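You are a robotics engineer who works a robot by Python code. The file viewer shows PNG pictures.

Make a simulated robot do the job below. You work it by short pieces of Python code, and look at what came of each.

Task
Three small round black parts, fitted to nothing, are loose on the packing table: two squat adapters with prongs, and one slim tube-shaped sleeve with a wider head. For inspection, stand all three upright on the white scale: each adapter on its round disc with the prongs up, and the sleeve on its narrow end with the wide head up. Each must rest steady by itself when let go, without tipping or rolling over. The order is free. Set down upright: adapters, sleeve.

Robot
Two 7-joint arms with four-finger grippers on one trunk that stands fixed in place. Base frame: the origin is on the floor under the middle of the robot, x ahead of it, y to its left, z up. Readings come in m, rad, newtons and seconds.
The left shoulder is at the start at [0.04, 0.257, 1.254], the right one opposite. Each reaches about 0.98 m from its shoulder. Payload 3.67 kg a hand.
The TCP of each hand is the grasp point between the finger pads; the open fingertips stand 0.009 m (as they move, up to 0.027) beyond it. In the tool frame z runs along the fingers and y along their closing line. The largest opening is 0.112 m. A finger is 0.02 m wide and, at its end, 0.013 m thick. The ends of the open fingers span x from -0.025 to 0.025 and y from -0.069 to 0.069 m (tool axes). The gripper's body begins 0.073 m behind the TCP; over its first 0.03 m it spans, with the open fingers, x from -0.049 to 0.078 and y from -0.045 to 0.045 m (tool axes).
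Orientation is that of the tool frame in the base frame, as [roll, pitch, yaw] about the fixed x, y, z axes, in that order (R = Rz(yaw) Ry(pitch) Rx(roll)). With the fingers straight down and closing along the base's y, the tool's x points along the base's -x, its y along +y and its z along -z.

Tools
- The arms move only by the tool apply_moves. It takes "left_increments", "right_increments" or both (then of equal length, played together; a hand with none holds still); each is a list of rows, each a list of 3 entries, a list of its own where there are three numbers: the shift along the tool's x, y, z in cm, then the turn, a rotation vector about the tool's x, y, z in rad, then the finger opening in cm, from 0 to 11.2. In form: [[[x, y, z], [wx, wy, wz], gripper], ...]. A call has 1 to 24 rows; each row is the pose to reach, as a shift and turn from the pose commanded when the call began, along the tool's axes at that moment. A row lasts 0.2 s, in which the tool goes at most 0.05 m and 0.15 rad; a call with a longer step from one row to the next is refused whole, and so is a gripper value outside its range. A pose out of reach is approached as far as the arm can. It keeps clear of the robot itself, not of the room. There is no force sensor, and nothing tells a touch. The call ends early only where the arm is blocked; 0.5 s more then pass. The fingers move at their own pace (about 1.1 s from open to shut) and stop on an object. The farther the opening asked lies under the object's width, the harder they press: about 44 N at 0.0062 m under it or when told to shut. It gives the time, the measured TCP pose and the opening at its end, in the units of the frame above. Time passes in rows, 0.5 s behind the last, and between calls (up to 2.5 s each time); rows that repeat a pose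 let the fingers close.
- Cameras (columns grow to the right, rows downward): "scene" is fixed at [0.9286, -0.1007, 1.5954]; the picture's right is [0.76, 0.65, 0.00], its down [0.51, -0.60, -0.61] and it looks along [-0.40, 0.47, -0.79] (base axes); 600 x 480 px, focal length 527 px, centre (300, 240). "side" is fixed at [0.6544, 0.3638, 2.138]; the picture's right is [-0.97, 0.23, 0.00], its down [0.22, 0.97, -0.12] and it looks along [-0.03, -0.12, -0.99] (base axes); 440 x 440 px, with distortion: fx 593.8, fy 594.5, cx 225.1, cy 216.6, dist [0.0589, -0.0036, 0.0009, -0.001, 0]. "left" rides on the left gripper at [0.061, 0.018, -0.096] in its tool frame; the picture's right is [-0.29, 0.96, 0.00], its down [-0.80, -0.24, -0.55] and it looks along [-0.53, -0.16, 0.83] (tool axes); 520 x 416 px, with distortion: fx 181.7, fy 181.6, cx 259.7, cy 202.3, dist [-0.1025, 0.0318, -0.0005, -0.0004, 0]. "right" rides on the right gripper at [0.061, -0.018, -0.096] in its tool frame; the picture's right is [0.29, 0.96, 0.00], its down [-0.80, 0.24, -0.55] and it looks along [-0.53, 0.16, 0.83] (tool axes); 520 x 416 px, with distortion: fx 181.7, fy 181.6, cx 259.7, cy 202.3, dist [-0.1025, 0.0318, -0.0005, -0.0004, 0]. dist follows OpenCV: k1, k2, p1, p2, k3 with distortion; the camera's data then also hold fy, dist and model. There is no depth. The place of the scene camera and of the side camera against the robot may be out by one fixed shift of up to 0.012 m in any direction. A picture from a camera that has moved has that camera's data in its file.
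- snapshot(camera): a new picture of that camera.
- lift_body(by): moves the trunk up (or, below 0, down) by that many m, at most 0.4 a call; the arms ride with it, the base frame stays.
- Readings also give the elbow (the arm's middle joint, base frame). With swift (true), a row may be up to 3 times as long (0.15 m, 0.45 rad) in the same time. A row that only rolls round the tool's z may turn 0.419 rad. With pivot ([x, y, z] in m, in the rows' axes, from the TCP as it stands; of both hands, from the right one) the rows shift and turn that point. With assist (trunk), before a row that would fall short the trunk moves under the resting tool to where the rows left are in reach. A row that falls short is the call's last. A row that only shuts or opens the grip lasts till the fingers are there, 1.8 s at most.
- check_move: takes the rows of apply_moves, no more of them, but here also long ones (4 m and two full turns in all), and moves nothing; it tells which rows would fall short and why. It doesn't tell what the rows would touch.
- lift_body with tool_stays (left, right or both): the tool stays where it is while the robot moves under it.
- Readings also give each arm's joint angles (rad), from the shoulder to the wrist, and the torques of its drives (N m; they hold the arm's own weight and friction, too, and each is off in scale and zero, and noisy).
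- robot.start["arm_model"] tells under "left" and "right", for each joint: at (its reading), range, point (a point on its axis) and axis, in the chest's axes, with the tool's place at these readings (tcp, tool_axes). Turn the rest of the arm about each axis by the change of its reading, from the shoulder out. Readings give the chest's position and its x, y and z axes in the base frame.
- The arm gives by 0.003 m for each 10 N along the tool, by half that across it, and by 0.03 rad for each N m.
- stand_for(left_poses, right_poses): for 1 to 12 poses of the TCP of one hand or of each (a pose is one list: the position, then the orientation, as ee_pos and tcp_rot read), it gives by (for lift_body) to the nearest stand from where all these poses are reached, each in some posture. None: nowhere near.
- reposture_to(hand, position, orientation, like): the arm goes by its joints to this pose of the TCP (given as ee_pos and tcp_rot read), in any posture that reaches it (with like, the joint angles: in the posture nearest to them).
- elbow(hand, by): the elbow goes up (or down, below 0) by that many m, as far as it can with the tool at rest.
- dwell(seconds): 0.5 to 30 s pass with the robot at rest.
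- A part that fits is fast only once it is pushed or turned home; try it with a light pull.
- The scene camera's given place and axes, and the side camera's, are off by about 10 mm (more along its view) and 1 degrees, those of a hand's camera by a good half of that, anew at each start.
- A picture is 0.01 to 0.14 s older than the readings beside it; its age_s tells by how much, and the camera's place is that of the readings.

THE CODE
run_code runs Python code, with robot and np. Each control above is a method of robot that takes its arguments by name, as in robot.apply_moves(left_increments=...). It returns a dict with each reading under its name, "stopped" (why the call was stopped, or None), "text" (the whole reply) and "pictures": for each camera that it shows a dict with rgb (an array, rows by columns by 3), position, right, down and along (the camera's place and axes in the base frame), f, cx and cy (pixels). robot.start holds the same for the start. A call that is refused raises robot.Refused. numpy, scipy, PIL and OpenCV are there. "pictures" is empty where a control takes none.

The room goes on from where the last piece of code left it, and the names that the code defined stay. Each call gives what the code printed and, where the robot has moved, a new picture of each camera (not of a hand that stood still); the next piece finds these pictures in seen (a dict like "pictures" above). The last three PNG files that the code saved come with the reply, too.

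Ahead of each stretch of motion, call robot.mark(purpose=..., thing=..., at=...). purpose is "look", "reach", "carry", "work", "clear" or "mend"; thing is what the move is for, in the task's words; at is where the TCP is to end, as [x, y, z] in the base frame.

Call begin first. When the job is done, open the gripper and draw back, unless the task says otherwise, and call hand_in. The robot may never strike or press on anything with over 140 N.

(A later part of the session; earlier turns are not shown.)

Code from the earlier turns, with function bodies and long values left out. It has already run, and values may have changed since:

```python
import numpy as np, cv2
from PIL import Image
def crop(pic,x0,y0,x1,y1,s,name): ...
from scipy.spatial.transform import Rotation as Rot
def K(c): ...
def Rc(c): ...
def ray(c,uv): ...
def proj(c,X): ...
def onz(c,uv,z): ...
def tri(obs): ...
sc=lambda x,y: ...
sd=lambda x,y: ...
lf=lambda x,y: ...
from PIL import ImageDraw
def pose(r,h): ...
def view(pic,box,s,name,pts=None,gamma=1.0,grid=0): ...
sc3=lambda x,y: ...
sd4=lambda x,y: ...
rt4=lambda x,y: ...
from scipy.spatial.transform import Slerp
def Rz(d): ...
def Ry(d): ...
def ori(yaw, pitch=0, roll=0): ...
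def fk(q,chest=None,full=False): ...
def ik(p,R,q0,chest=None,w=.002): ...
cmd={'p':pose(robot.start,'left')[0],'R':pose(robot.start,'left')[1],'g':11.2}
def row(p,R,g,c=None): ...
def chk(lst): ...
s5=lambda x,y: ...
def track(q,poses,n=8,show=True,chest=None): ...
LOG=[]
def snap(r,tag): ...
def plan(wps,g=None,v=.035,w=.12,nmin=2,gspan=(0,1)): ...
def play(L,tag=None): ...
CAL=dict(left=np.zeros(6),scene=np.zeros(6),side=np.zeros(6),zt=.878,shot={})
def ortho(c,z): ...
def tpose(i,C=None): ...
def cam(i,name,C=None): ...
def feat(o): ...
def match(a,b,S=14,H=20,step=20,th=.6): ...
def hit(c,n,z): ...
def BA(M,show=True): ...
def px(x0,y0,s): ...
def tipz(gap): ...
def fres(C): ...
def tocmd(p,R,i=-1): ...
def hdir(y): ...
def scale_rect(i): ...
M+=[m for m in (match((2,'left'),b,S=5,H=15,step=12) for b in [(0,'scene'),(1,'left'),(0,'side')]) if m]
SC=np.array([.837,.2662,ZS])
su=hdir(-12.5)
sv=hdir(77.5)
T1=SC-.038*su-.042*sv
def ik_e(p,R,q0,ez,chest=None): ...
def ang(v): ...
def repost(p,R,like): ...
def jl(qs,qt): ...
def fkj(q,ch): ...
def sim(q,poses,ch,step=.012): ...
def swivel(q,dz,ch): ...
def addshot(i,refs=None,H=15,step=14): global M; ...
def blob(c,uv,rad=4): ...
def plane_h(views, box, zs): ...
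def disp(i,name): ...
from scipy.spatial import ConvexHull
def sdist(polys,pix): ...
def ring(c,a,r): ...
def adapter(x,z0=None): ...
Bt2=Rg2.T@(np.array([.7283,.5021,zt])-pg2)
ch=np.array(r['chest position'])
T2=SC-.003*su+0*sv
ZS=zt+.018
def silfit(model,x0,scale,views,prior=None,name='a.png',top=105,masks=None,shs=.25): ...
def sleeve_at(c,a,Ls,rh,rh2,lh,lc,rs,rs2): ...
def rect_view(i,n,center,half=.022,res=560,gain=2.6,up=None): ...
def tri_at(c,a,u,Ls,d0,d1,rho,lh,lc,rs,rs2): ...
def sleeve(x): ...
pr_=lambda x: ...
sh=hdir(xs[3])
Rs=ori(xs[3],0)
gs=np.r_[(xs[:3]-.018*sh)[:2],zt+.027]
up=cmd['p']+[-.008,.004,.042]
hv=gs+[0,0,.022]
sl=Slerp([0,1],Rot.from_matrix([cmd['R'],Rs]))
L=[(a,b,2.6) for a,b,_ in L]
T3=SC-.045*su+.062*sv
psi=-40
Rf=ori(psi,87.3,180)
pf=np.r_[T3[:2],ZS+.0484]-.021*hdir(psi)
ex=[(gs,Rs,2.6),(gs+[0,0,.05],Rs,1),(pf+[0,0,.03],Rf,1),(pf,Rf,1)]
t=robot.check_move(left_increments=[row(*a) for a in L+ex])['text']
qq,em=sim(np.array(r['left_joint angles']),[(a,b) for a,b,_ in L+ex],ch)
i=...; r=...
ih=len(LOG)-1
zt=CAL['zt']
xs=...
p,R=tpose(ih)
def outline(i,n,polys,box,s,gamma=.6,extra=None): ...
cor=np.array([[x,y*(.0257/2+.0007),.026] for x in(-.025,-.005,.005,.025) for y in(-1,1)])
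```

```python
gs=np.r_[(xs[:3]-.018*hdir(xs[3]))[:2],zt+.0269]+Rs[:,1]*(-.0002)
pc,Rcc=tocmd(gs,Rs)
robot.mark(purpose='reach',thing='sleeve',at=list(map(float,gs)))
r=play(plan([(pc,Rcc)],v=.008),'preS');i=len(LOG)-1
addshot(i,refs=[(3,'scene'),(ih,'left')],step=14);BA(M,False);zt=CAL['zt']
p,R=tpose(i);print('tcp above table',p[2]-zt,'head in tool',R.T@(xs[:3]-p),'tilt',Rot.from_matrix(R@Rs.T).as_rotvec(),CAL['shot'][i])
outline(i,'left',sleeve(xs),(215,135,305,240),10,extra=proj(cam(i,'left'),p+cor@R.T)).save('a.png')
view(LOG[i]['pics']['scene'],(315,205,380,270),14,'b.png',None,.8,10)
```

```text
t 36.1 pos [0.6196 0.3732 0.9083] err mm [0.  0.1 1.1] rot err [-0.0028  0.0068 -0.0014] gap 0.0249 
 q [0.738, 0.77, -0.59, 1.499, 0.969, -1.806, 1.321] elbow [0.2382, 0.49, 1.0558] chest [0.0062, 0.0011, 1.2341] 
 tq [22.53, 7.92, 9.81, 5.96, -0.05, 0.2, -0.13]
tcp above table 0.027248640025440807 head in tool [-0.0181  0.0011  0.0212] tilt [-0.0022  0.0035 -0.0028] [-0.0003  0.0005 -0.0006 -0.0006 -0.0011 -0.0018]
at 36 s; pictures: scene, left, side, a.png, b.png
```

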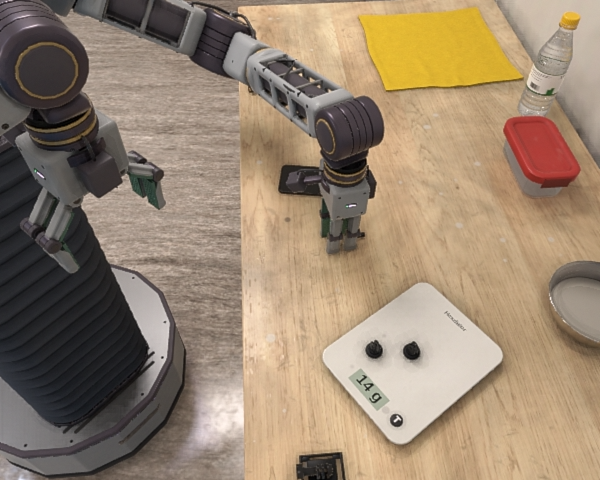

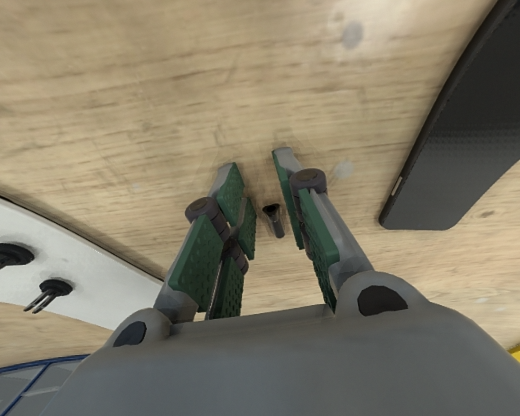

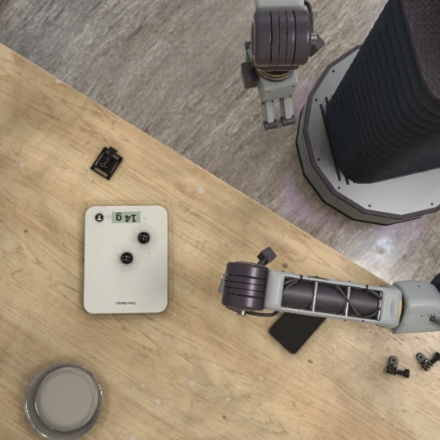

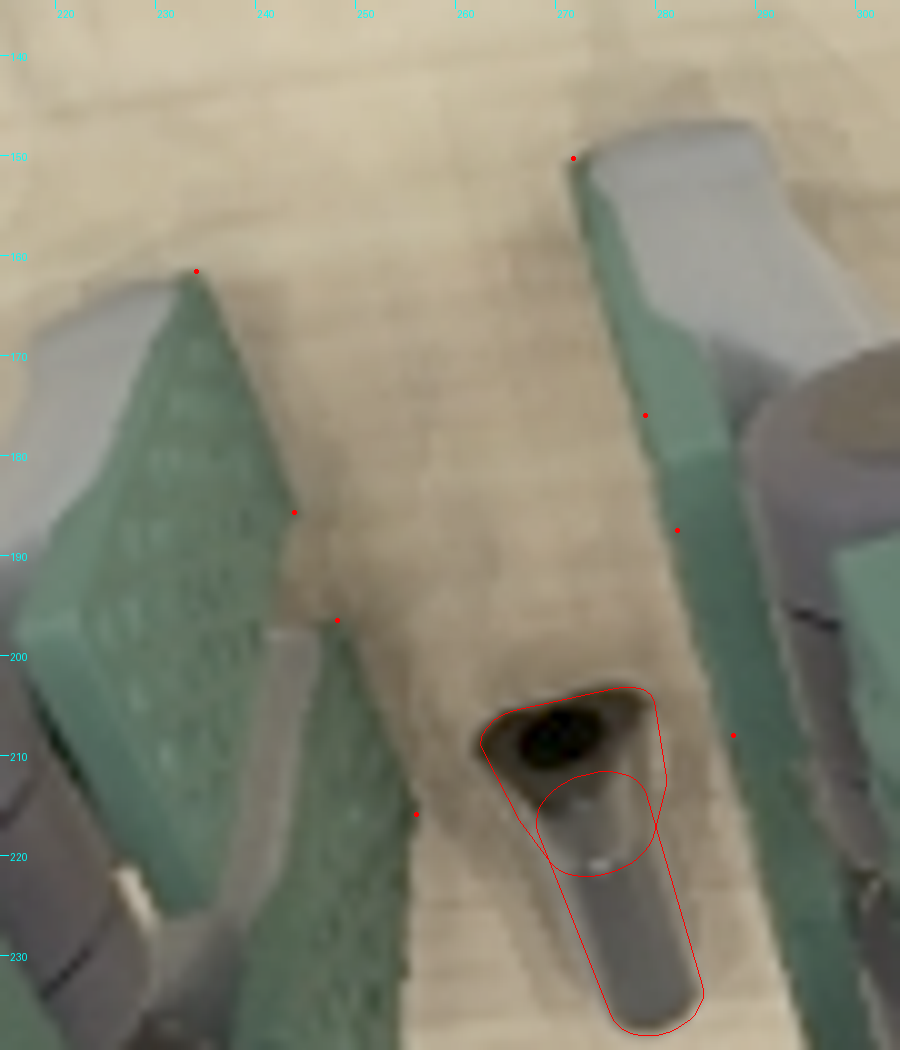

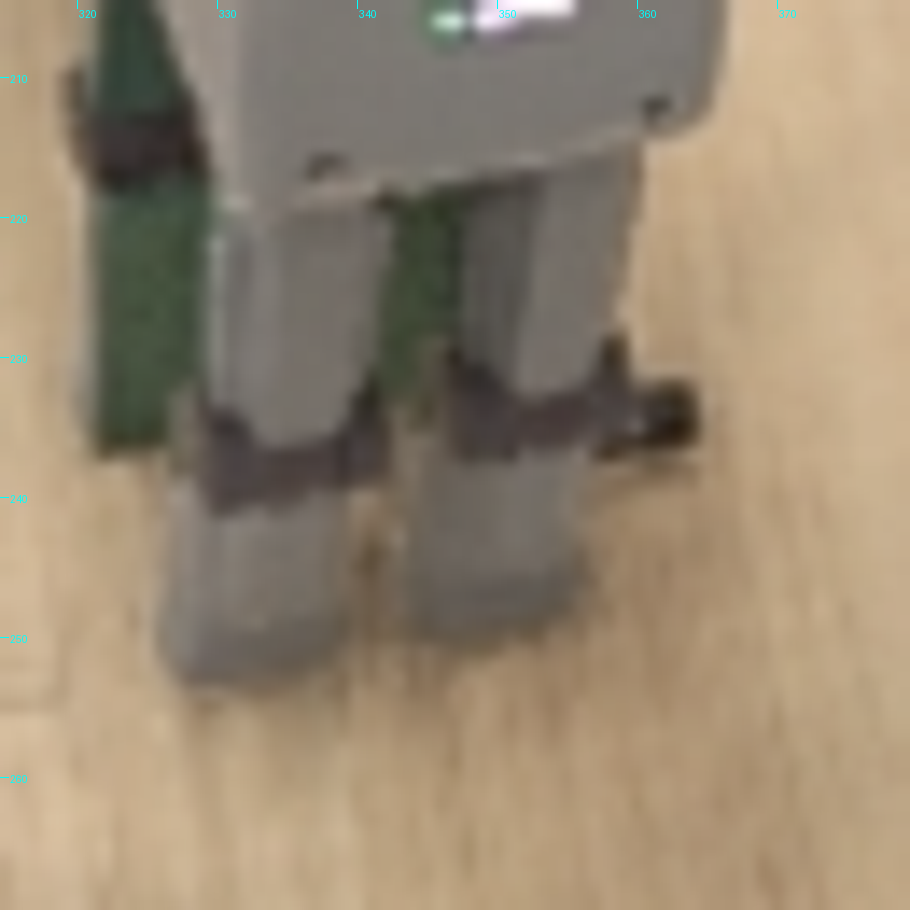

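```python
r=play([(cmd['p'],cmd['R'],1.03)],'gripS');igs=i=len(LOG)-1
addshot(i,refs=[(3,'scene'),(ih,'left')],step=14);BA(M,False);zt=CAL['zt']
p,R=tpose(i);print('tcp above table',p[2]-zt,'head in tool',R.T@(xs[:3]-p))
a=outline(i,'left',sleeve(xs),(235,170,305,250),9);b=view(LOG[i]['pics']['left'],(235,170,305,250),9,None,None,.6,10)
Image.fromarray(np.hstack([a,b])).save('a.png')
outline(i,'scene',sleeve(xs),(315,205,380,270),12,.8).save('b.png')
```

```text
t 36.8 pos [0.6193 0.3724 0.9075] err mm [-0.3 -0.7  0.3] rot err [ 0.0012  0.0004 -0.0024] gap 0.0146 
 q [0.737, 0.77, -0.59, 1.504, 0.965, -1.803, 1.323] elbow [0.2382, 0.49, 1.0558] chest [0.0062, 0.0011, 1.2341] 
 tq [22.8, 8.82, 10.16, 6.47, -0.03, 0.14, -0.17]
tcp above table 0.026838856188506344 head in tool [-0.0185  0.0014  0.0209]
at 37 s; pictures: scene, left, side, a.png, b.png
```

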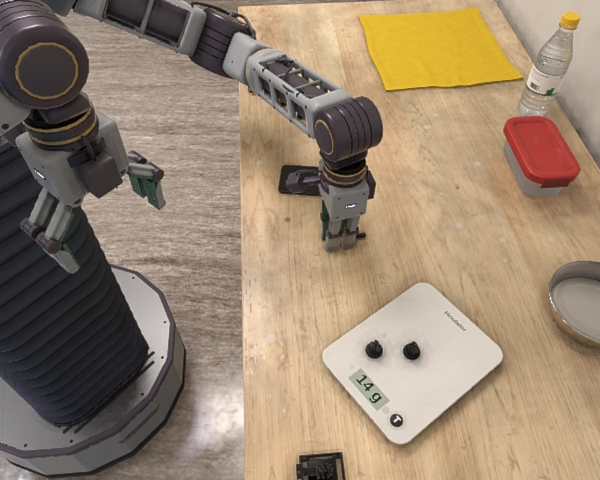

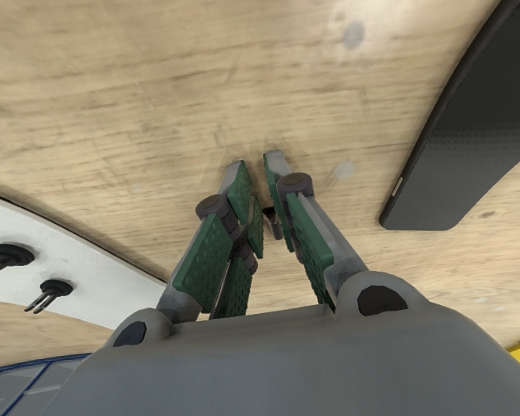

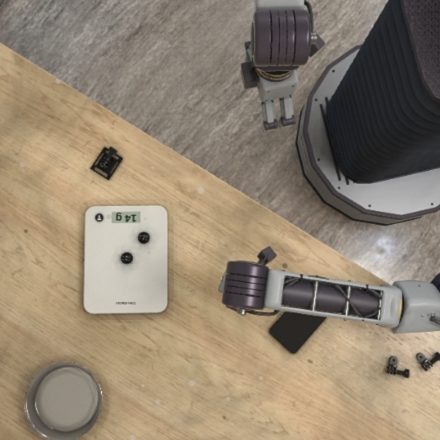

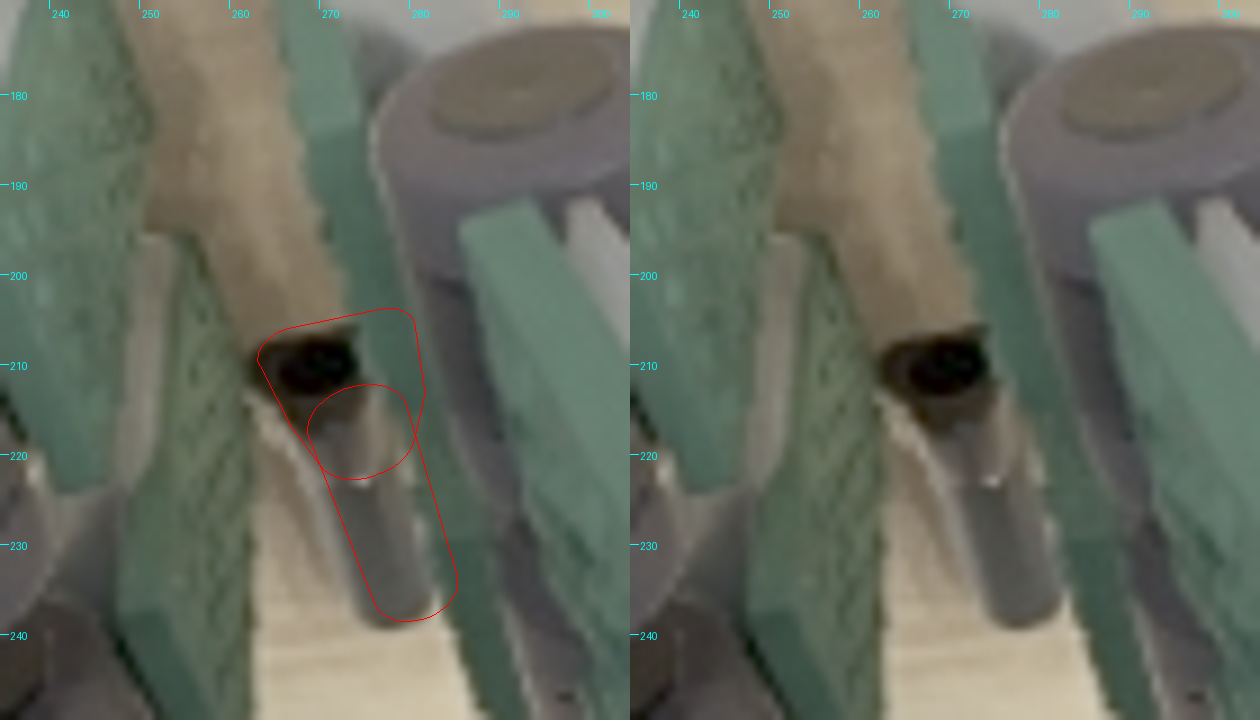

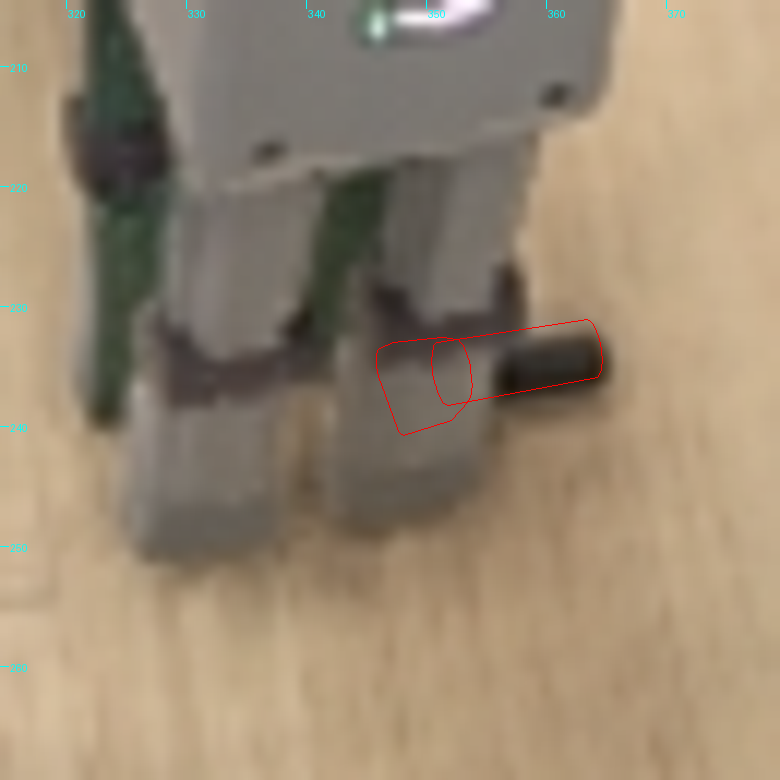

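```python
pgs,Rgs=tpose(igs)
ax_w=np.cos(np.radians(xs[4]))*hdir(xs[3])+[0,0,-np.sin(np.radians(xs[4]))]
a_t=Rgs.T@ax_w;h_t=Rgs.T@(xs[:3]-pgs)+[-.0004,-.0012,0];tip_t=h_t+a_t*xs[6];print(a_t,h_t,tip_t)
def place_pose(psi,a_t,tip_t,T):
    Rf=ori(psi,90,180);v=Rf@a_t;k=np.cross(v,[0,0,-1.]);Rf=Rot.from_rotvec(k/np.linalg.norm(k)*np.arcsin(np.linalg.norm(k))).as_matrix()@Rf
    return T-Rf@tip_t,Rf
ZS=zt+.018;T3=SC-.045*su+.062*sv;T3[2]=ZS
qs=np.array(r['left_joint angles']);ch=np.array(r['chest position'])
BOX=np.array([[-.049,y,z] for y in(-.016,.016) for z in(-.087,-.123)])
for psi in (-48,-44,-40,-35):
    pf,Rf=place_pose(psi,a_t,tip_t,T3);hv=pf+[0,0,.025]
    sl=Slerp([0,1],Rot.from_matrix([cmd['R'],Rf]))
    L=plan([(cmd['p']+[0,0,.03],cmd['R']),(cmd['p']+[.025,-.003,.07],sl(.2).as_matrix()),(hv+[-.05,.018,.02],sl(.8).as_matrix()),(hv,Rf)],v=.03,w=.115)
    qq,em=sim(qs,[(a,b) for a,b,_ in L]+[(pf,Rf)],ch)
    pts=fkj(qq[-1],ch)[3]
    print(psi,len(L),round(em,4),qq[-1].round(2),'elbow',pts[3].round(3),'fore',pts[4].round(3),'wrist',pts[5].round(3),'box',round((pf+BOX@Rf.T)[:,2].min()-zt,4),robot.check_move(left_increments=[row(*a) for a in L+[(pf,Rf,1)]][-24:])['text'])
print(np.array([np.r_[a,(a+BOX@b.T)[:,2].min()-zt,(a+b@tip_t)[2]-zt] for a,b,_ in L]))
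```

```text
[-0.9988  0.0026  0.0499] [-0.0189  0.0002  0.0209] [-0.0492  0.0003  0.0224]
-48 20 0.0002 [ 0.67  0.32  0.19  0.83  1.65 -1.19  1.57] elbow [0.273 0.372 0.997] fore [0.391 0.421 0.963] wrist [0.645 0.516 0.959] box 0.0236 every row is in reach
-44 21 0.0002 [ 0.6   0.3   0.21  0.94  1.62 -1.11  1.62] elbow [0.258 0.366 0.98 ] fore [0.377 0.413 0.952] wrist [0.633 0.504 0.959] box 0.0236 every row is in reach
-40 21 0.0002 [ 0.55  0.28  0.22  1.03  1.59 -1.03  1.67] elbow [0.244 0.358 0.966] fore [0.365 0.404 0.942] wrist [0.622 0.492 0.959] box 0.0236 every row is in reach
-35 21 0.0002 [ 0.49  0.25  0.23  1.13  1.54 -0.93  1.73] elbow [0.229 0.349 0.952] fore [0.352 0.392 0.933] wrist [0.609 0.475 0.959] box 0.0236 every row is in reach
[[0.6193 0.3731 0.9197 0.1268 0.0174]
 [0.62   0.373  0.9418 0.148  0.0389]
 [0.6244 0.3723 0.96   0.1615 0.0539]
 [0.6317 0.3713 0.9701 0.166  0.0608]
 [0.6405 0.3704 0.9755 0.1651 0.063 ]
 [0.6494 0.3699 0.9793 0.162  0.0639]
 [0.6577 0.3699 0.9831 0.1583 0.0648]
 [0.6656 0.3703 0.9868 0.1541 0.0658]
 [0.6733 0.371  0.9902 0.1492 0.0667]
 [0.6809 0.3716 0.9932 0.1437 0.0675]
 [0.6887 0.3722 0.9957 0.1374 0.068 ]
 [0.6968 0.3724 0.9974 0.1305 0.0681]
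 [0.7054 0.3722 0.9983 0.1227 0.0676]
 [0.7147 0.3714 0.9982 0.1142 0.0665]
 [0.7248 0.3698 0.997  0.1049 0.0647]
 [0.736  0.3672 0.9945 0.0947 0.0619]
 [0.7483 0.3636 0.9906 0.0836 0.058 ]
 [0.7617 0.3589 0.9855 0.0719 0.0533]
 [0.7758 0.3536 0.9796 0.06   0.0482]
 [0.7855 0.3499 0.9754 0.0523 0.0447]
 [0.7903 0.348  0.9733 0.0486 0.043 ]]
at 37 s; pictures: scene, side
```

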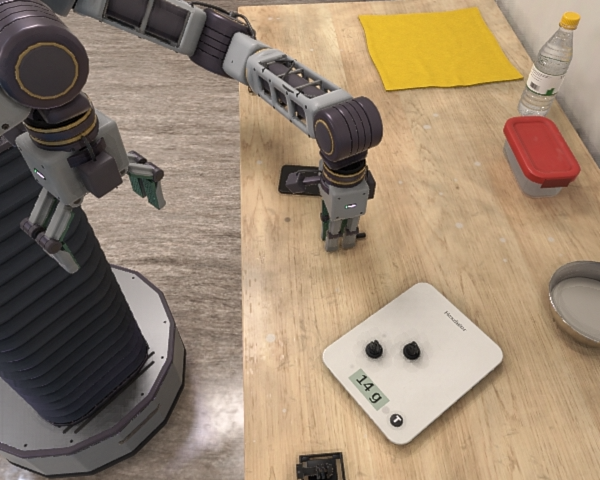

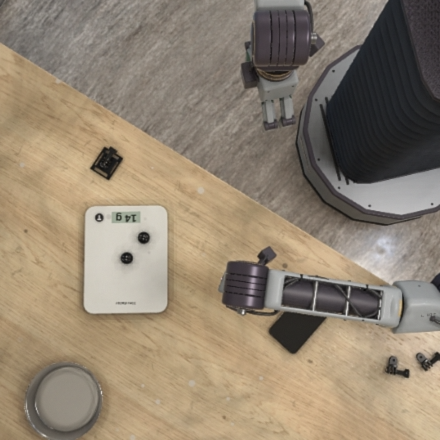

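```python
psi=-47;pf,Rf=place_pose(psi,a_t,tip_t,T3);hv=pf+[0,0,.02]
sl=Slerp([0,1],Rot.from_matrix([cmd['R'],Rf]))
L=plan([(cmd['p']+[0,0,.03],cmd['R']),(cmd['p']+[.025,-.003,.07],sl(.2).as_matrix()),(hv+[-.05,.018,.025],sl(.8).as_matrix()),(hv,Rf)],v=.03,w=.115)
t=robot.check_move(left_increments=[row(*a) for a in L])['text'];print(len(L),t,scale_rect(len(LOG)-1)['side'][:3])
if t.startswith('every'):
    robot.mark(purpose='carry',thing='sleeve',at=list(map(float,pf)))
    r=play(L,'overS3');i=io=len(LOG)-1
    a=view(LOG[igs]['pics']['left'],(235,170,305,250),9,None,None,.6,10);b=view(LOG[i]['pics']['left'],(235,170,305,250),9,None,None,.6,10)
    Image.fromarray(np.hstack([a,b])).save('a.png')
    view(LOG[i]['pics']['scene'],(370,230,470,330),10,'b.png',None,.8,10)
```

```text
20 every row is in reach (array([0.8368, 0.2667]), (218.5673370361328, 169.05926513671875), 77.69198608398438)
t 41.3 pos [0.7927 0.3514 0.9674] err mm [-0.4  0.3 -0.9] rot err [-0.0002  0.0045 -0.0002] gap 0.0146 
 q [0.62, 0.358, 0.134, 0.967, 1.688, -1.133, 1.67] elbow [0.2574, 0.3851, 0.9869] chest [0.0067, 0.001, 1.2345] 
 tq [25.73, 8.28, 3.03, 11.26, 1.6, 0.29, -0.13]
at 41 s; pictures: scene, left, side, a.png, b.png
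```

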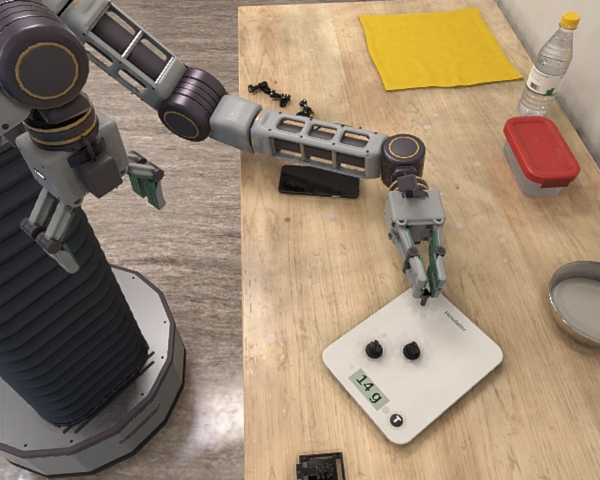

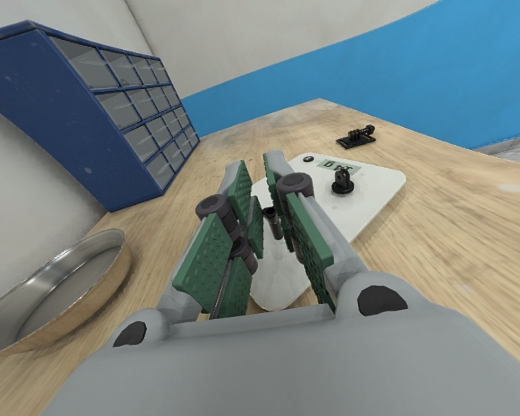

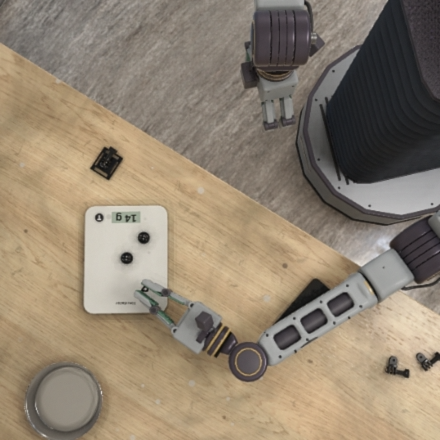

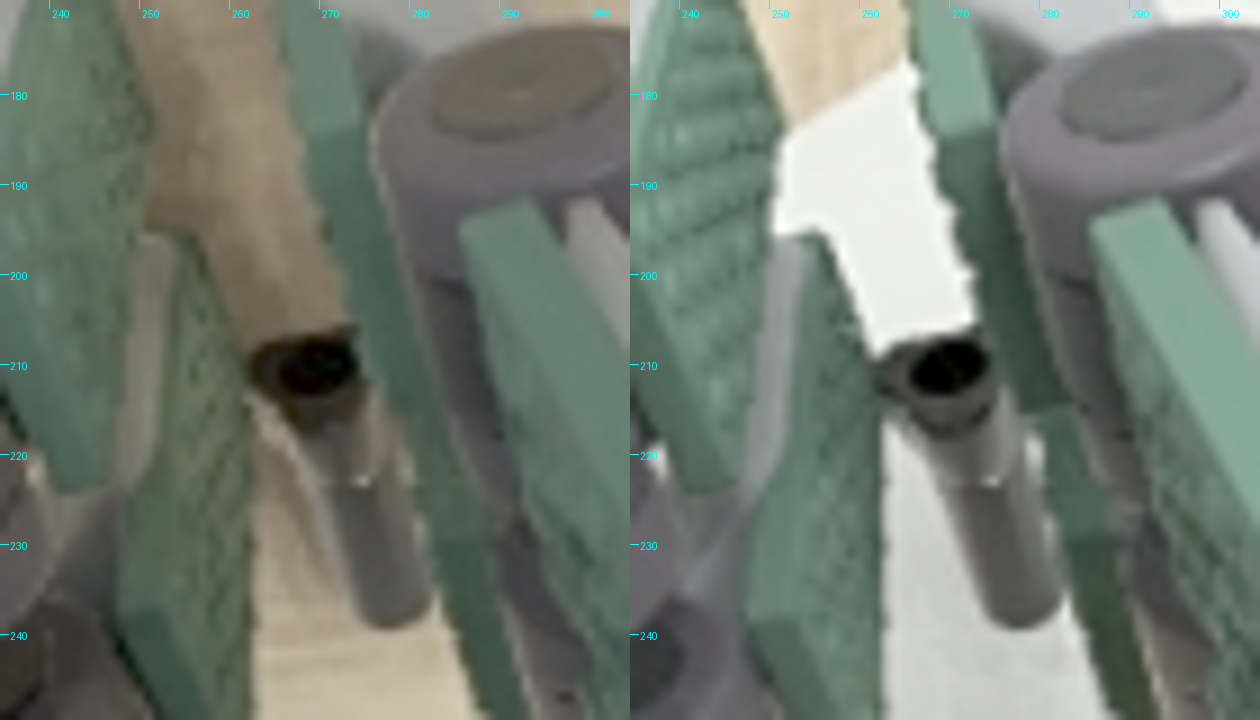

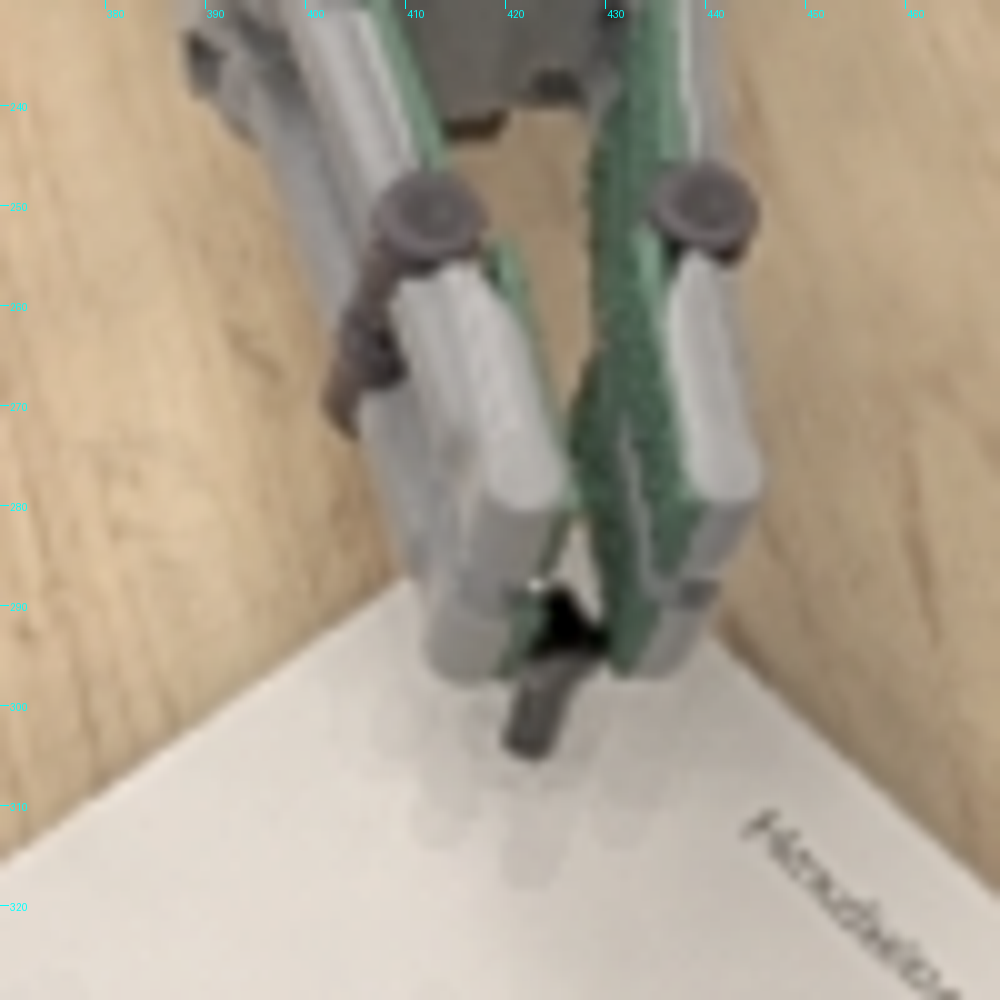

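```python
addshot(io,refs=[(3,'scene'),(3,'side'),(ih,'side')],step=16);BA(M,False);zt=CAL['zt'];ZS=zt+.018
p,R=tpose(io);print(CAL['shot'].get(io),zt,[ (m['a'],len(m['W'])) for m in M[-3:]])
u_t=np.array([0,0,-1.]);u_t=u_t-a_t*(u_t@a_t);u_t/=np.linalg.norm(u_t)
def held(i,h,a):
    p,R=tpose(i);u=u_t-a*(u_t@a);u/=np.linalg.norm(u);return tri_at(p+R@h,R@a,R@u,*xs[6:])
print('axis',R@a_t,'tip',p+R@tip_t,'above',(p+R@tip_t)[2]-ZS)
a=outline(io,'left',held(io,h_t,a_t),(255,198,295,246),16);b=outline(io,'scene',held(io,h_t,a_t),(410,282,440,312),21,1)
im=Image.new('RGB',(1280,770));im.paste(a,(0,0));im.paste(b,(645,0));im.save('a.png')
# edges of the shaft in the hand picture, before the grasp and now
def edges(i,rows):
    g=np.asarray(LOG[i]['pics']['left']['rgb']).astype(float).mean(2);print(i)
    for y in rows: print(y,np.round(g[y,266:288]).astype(int))
edges(io,[222,226,230,234,237,238,239,240,241])
```

```text
[-0.     -0.0001  0.     -0.0004 -0.0004 -0.0029] 0.8799983019648865 [((16, 'left'), 63), ((16, 'left'), 76), ((16, 'left'), 76)]
axis [-0.0041 -0.0004 -1.    ] tip [0.8058 0.3357 0.9177] above 0.01970110818284021
16
222 [188 191 137  95  69  51  39  39  56  72  83  62  63  95  94  40  39  39  42  36  59  63]
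226 [180 180 185 167  97  65  43  35  34  33  35  48  58  64  68  51  40  41  43  44  43  46]
230 [174 176 174 174 173 123  72  44  38  35  38  38  48  57  62  87  66  35  27  27  26  27]
234 [175 172 169 172 170 168 151  85  51  40  39  39  40  45  52  58  66  56  37  29  29  28]
237 [176 180 174 171 171 170 172 164  83  46  39  39  40  42  42  43  82 192  56  32  26  24]
238 [176 180 178 171 171 169 169 173 119  56  38  35  36  36  40  70 152 213  87  35  25  25]
239 [178 180 179 178 173 170 167 171 163 120  75  43  39  55  98 151 178 197 146  49  22  23]
240 [181 184 182 180 174 174 173 172 174 172 168 150 156 167 178 180 176 196 195 112  36  21]
241 [179 180 175 173 174 174 175 169 169 169 171 175 171 177 175 174 172 189 199 121  36  22]
at 41 s; pictures: a.png
```

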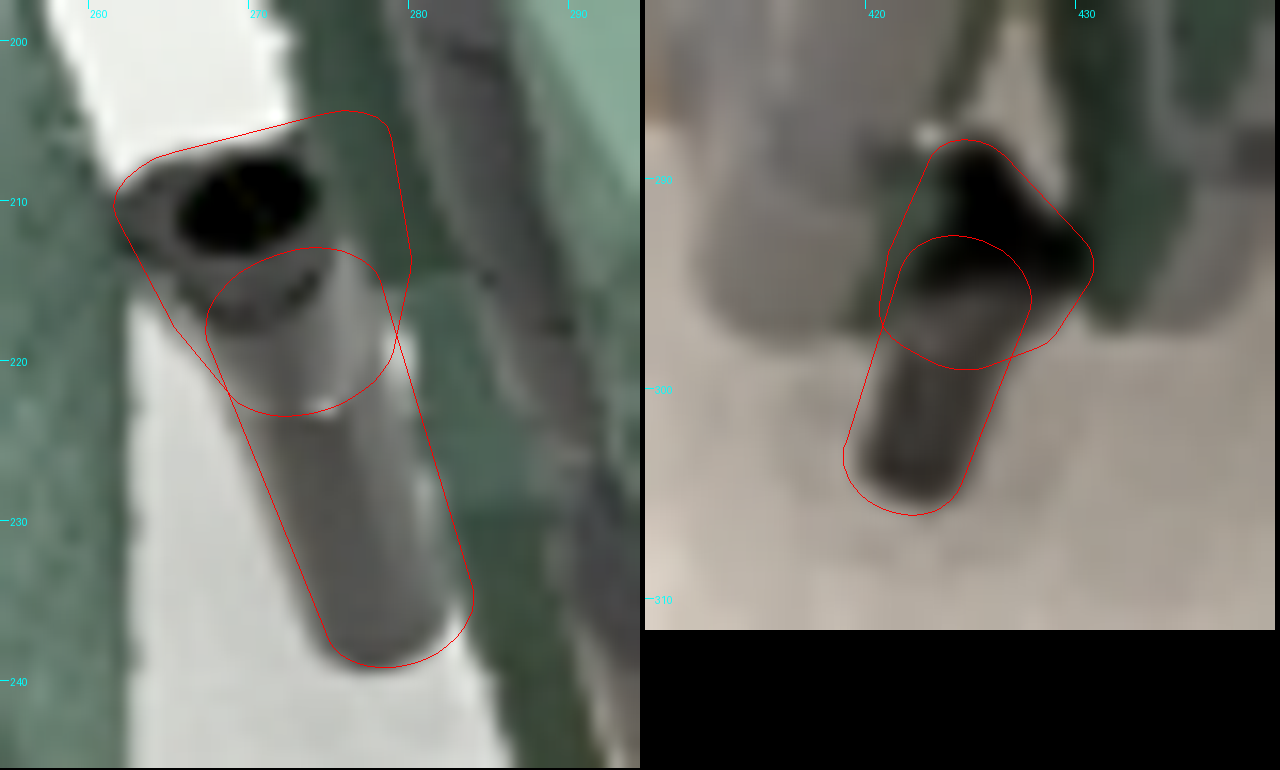

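```python
p0=cmd['p'].copy()
L=[(p0-[0,0,d],cmd['R'],1.03) for d in (.004,.010,.015,.0178,.019,.0196)]
r=play(L,'setS3');i=len(LOG)-1
p,R=tpose(i);print('axis',R@a_t,'tip',p+R@tip_t,'above',(p+R@tip_t)[2]-ZS)
disp(i,'b.png')
a=outline(i,'left',held(i,h_t,a_t),(250,198,298,258),13,1);b=outline(i,'scene',held(i,h_t,a_t),(402,288,438,322),18,1)
im=Image.new('RGB',(1280,780));im.paste(a,(0,0));im.paste(b,(630,0));im.save('a.png')
```

```text
t 42.7 pos [0.794  0.3508 0.9479] err mm [ 0.9 -0.3 -0.8] rot err [ 0.0014  0.0042 -0.    ] gap 0.0146 
 q [0.628, 0.346, 0.141, 0.909, 1.695, -1.14, 1.613] elbow [0.26, 0.3811, 0.9895] chest [0.0062, 0.001, 1.2345] 
 tq [24.52, 8.23, 2.8, 10.68, 1.22, 0.2, -0.17]
axis [-0.0033  0.0013 -1.    ] tip [0.8068 0.3355 0.8983] above 0.0002578117419642645
at 43 s; pictures: scene, left, side, b.png, a.png
```

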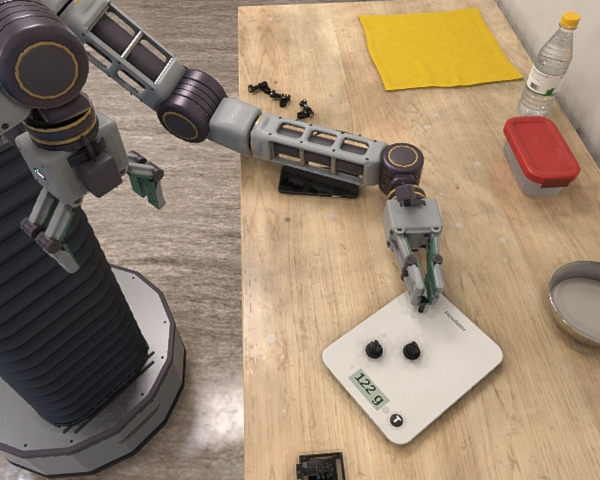

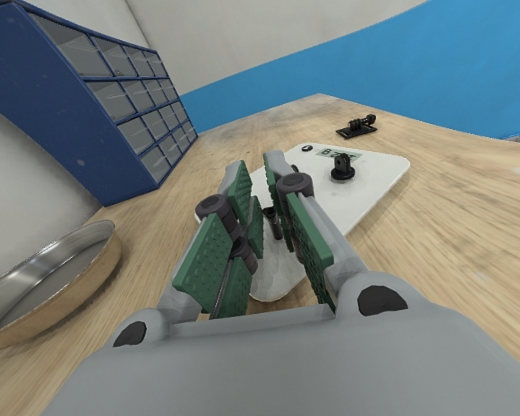

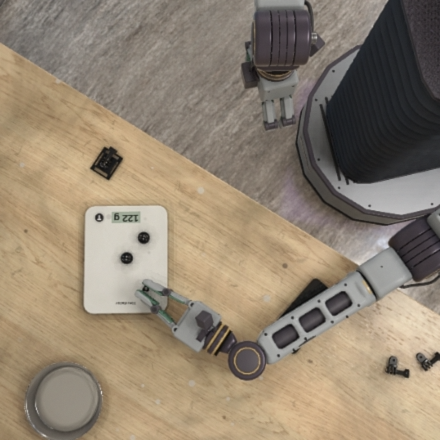

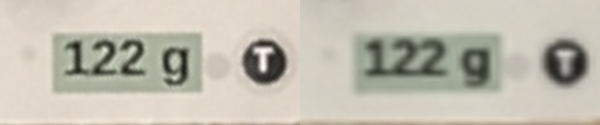

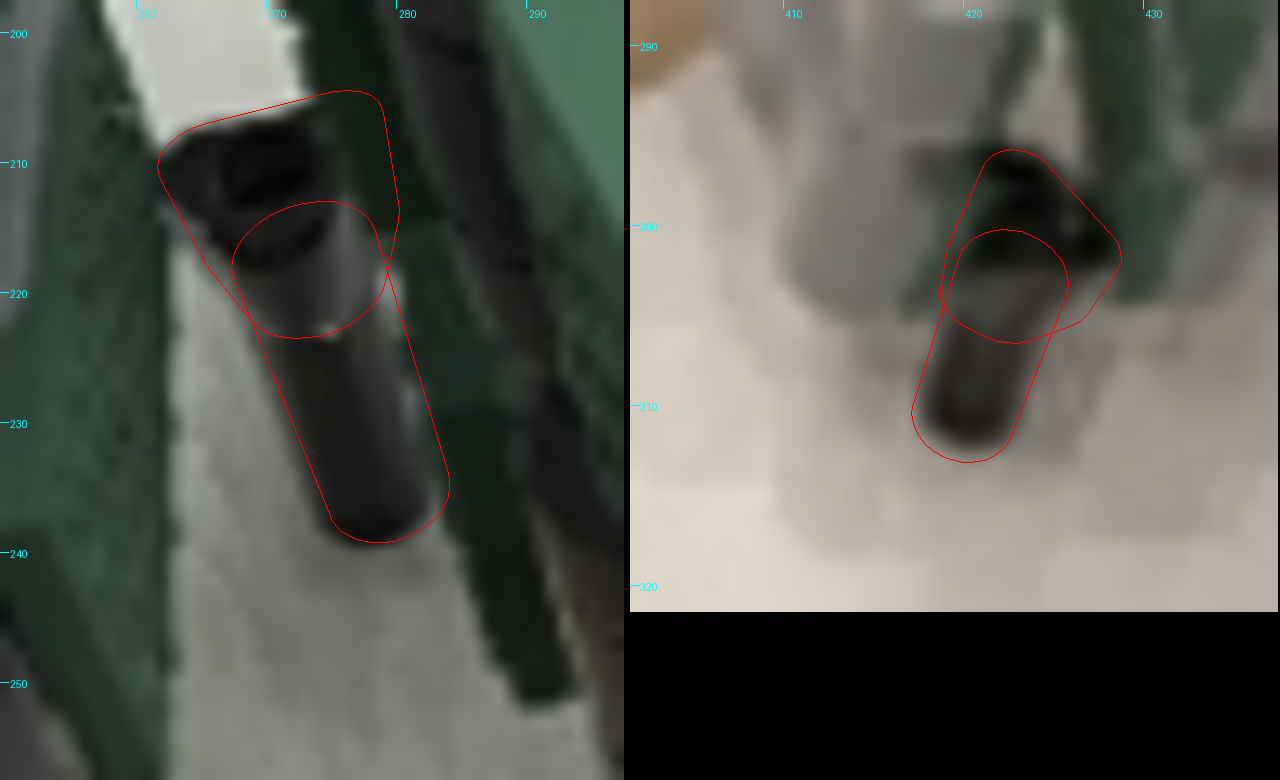

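```python
robot.mark(purpose='clear',thing='sleeve',at=list(map(float,cmd['p'])))
r=play([(cmd['p'],cmd['R'],1.85),(cmd['p'],cmd['R'],3.4)],'relS');i=len(LOG)-1
disp(i,'b.png')
a=outline(i,'left',held(i-1,h_t,a_t),(250,198,298,258),13,1);b=outline(i,'scene',held(i-1,h_t,a_t),(402,288,438,322),18,1)
im=Image.new('RGB',(1280,780));im.paste(a,(0,0));im.paste(b,(630,0));im.save('a.png')
```

```text
t 43.9 pos [0.794  0.3522 0.9485] err mm [ 0.9  1.1 -0.2] rot err [-0.0014  0.0056 -0.0002] gap 0.0333 
 q [0.63, 0.346, 0.143, 0.904, 1.696, -1.141, 1.613] elbow [0.2598, 0.3804, 0.9902] chest [0.0065, 0.0011, 1.2345] 
 tq [25.08, 8.37, 2.73, 11.42, 1.62, 0.19, -0.14]
at 44 s; pictures: scene, left, side, b.png, a.png
```

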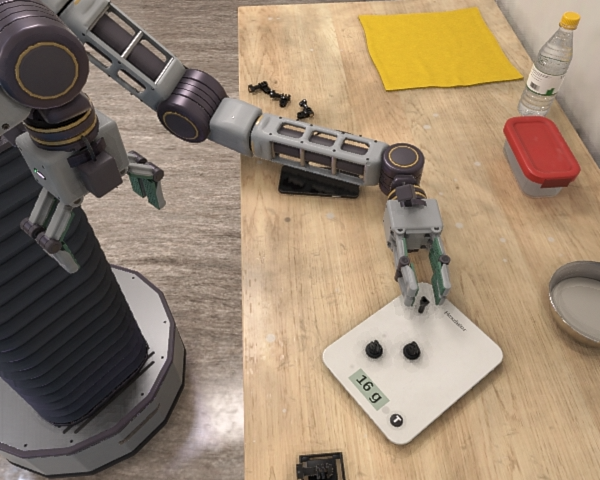

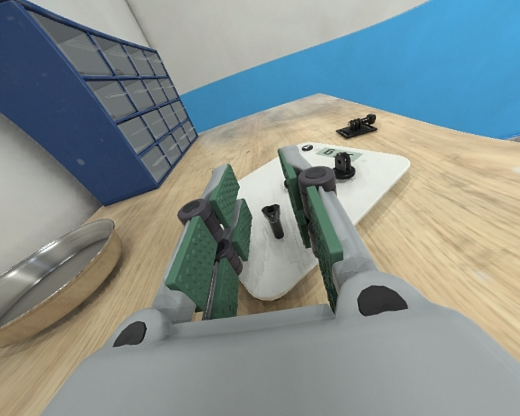

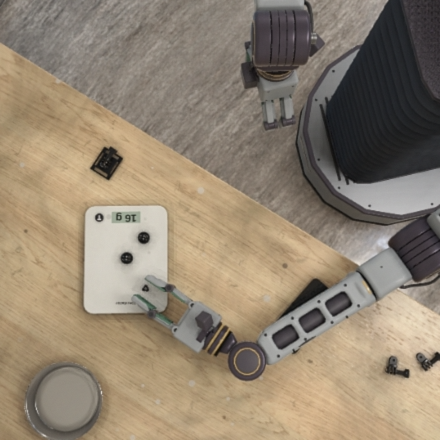

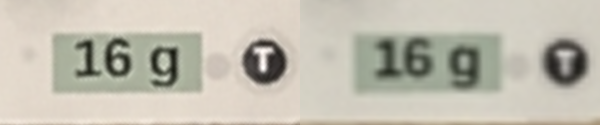

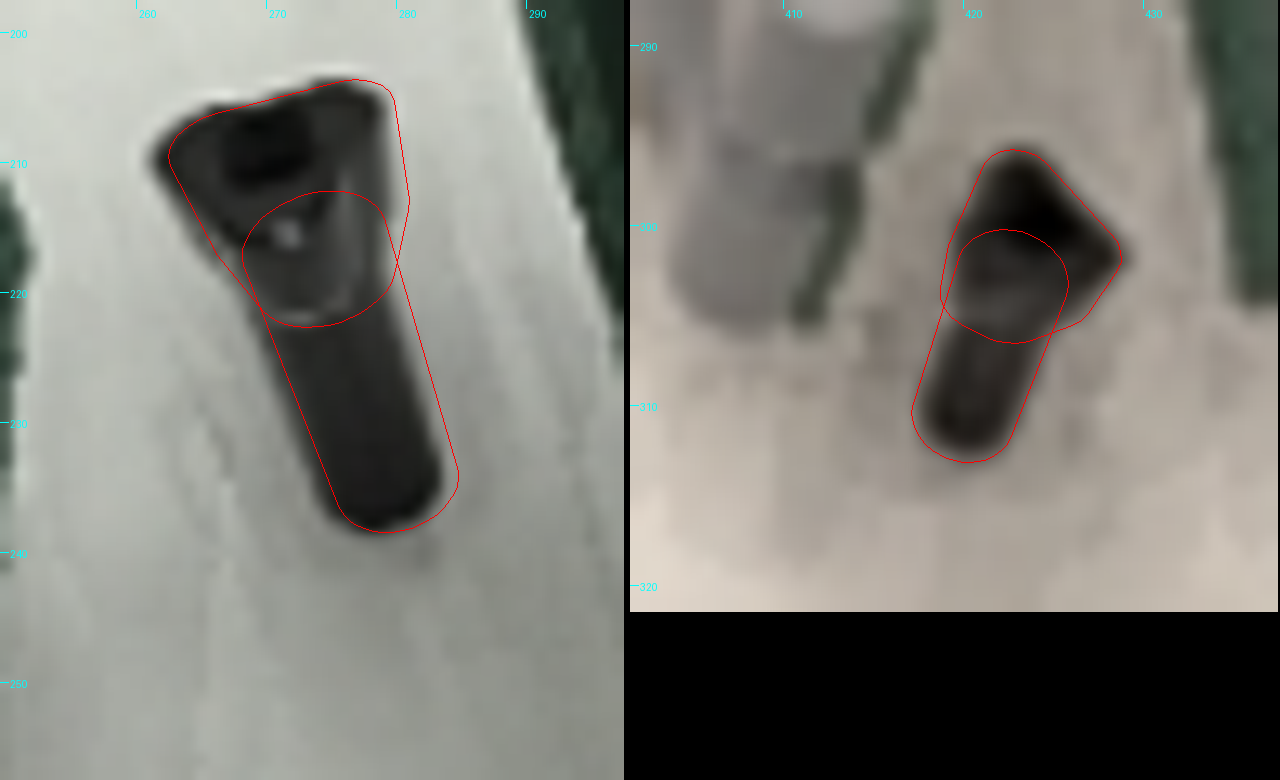

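```python
d=hdir(psi);e1=cmd['p']-.02*d+[0,0,.018];e2=cmd['p']-.09*d+[0,0,.11]
L=plan([(e1,cmd['R']),(e2,cmd['R'])],g=11.2,v=.028,gspan=(.2,.95))
t=robot.check_move(left_increments=[row(*a) for a in L])['text'];print(len(L),t)
if t.startswith('every'):
    robot.mark(purpose='clear',thing='sleeve',at=list(map(float,e2)))
    r=play(L,'end');i=len(LOG)-1
    view(LOG[i]['pics']['scene'],(320,270,510,450),6,'a.png',None,.9)
    ims=[rect_view(i,'left',X+[0,0,.014],half=.025,res=400,gain=1.2) for X in (T1,T2,T3)];Image.fromarray(np.hstack(ims)).save('b.png')
    print(scale_rect(i)['side'][:3])
    Image.fromarray(np.hstack([LOG[0]['pics']['scene']['rgb'],LOG[i]['pics']['scene']['rgb']]).astype('u1')).save('c.png')
```

```text
8 every row is in reach
t 46.0 pos [0.7309 0.4167 1.0591] err mm [-0.8 -0.3  0.4] rot err [-0.001   0.0052  0.0038] gap 0.1113 
 q [0.494, 0.496, 0.23, 1.274, 1.71, -1.21, 1.922] elbow [0.211, 0.4314, 0.9799] chest [0.006, 0.0014, 1.2345] 
 tq [22.72, 11.77, 4.7, 10.57, 1.66, 0.58, -0.21]
(array([0.8369, 0.267 ]), (218.54762268066406, 168.96653747558594), 77.73522186279297)
at 46 s; pictures: scene, left, side, a.png, b.png, c.png
```

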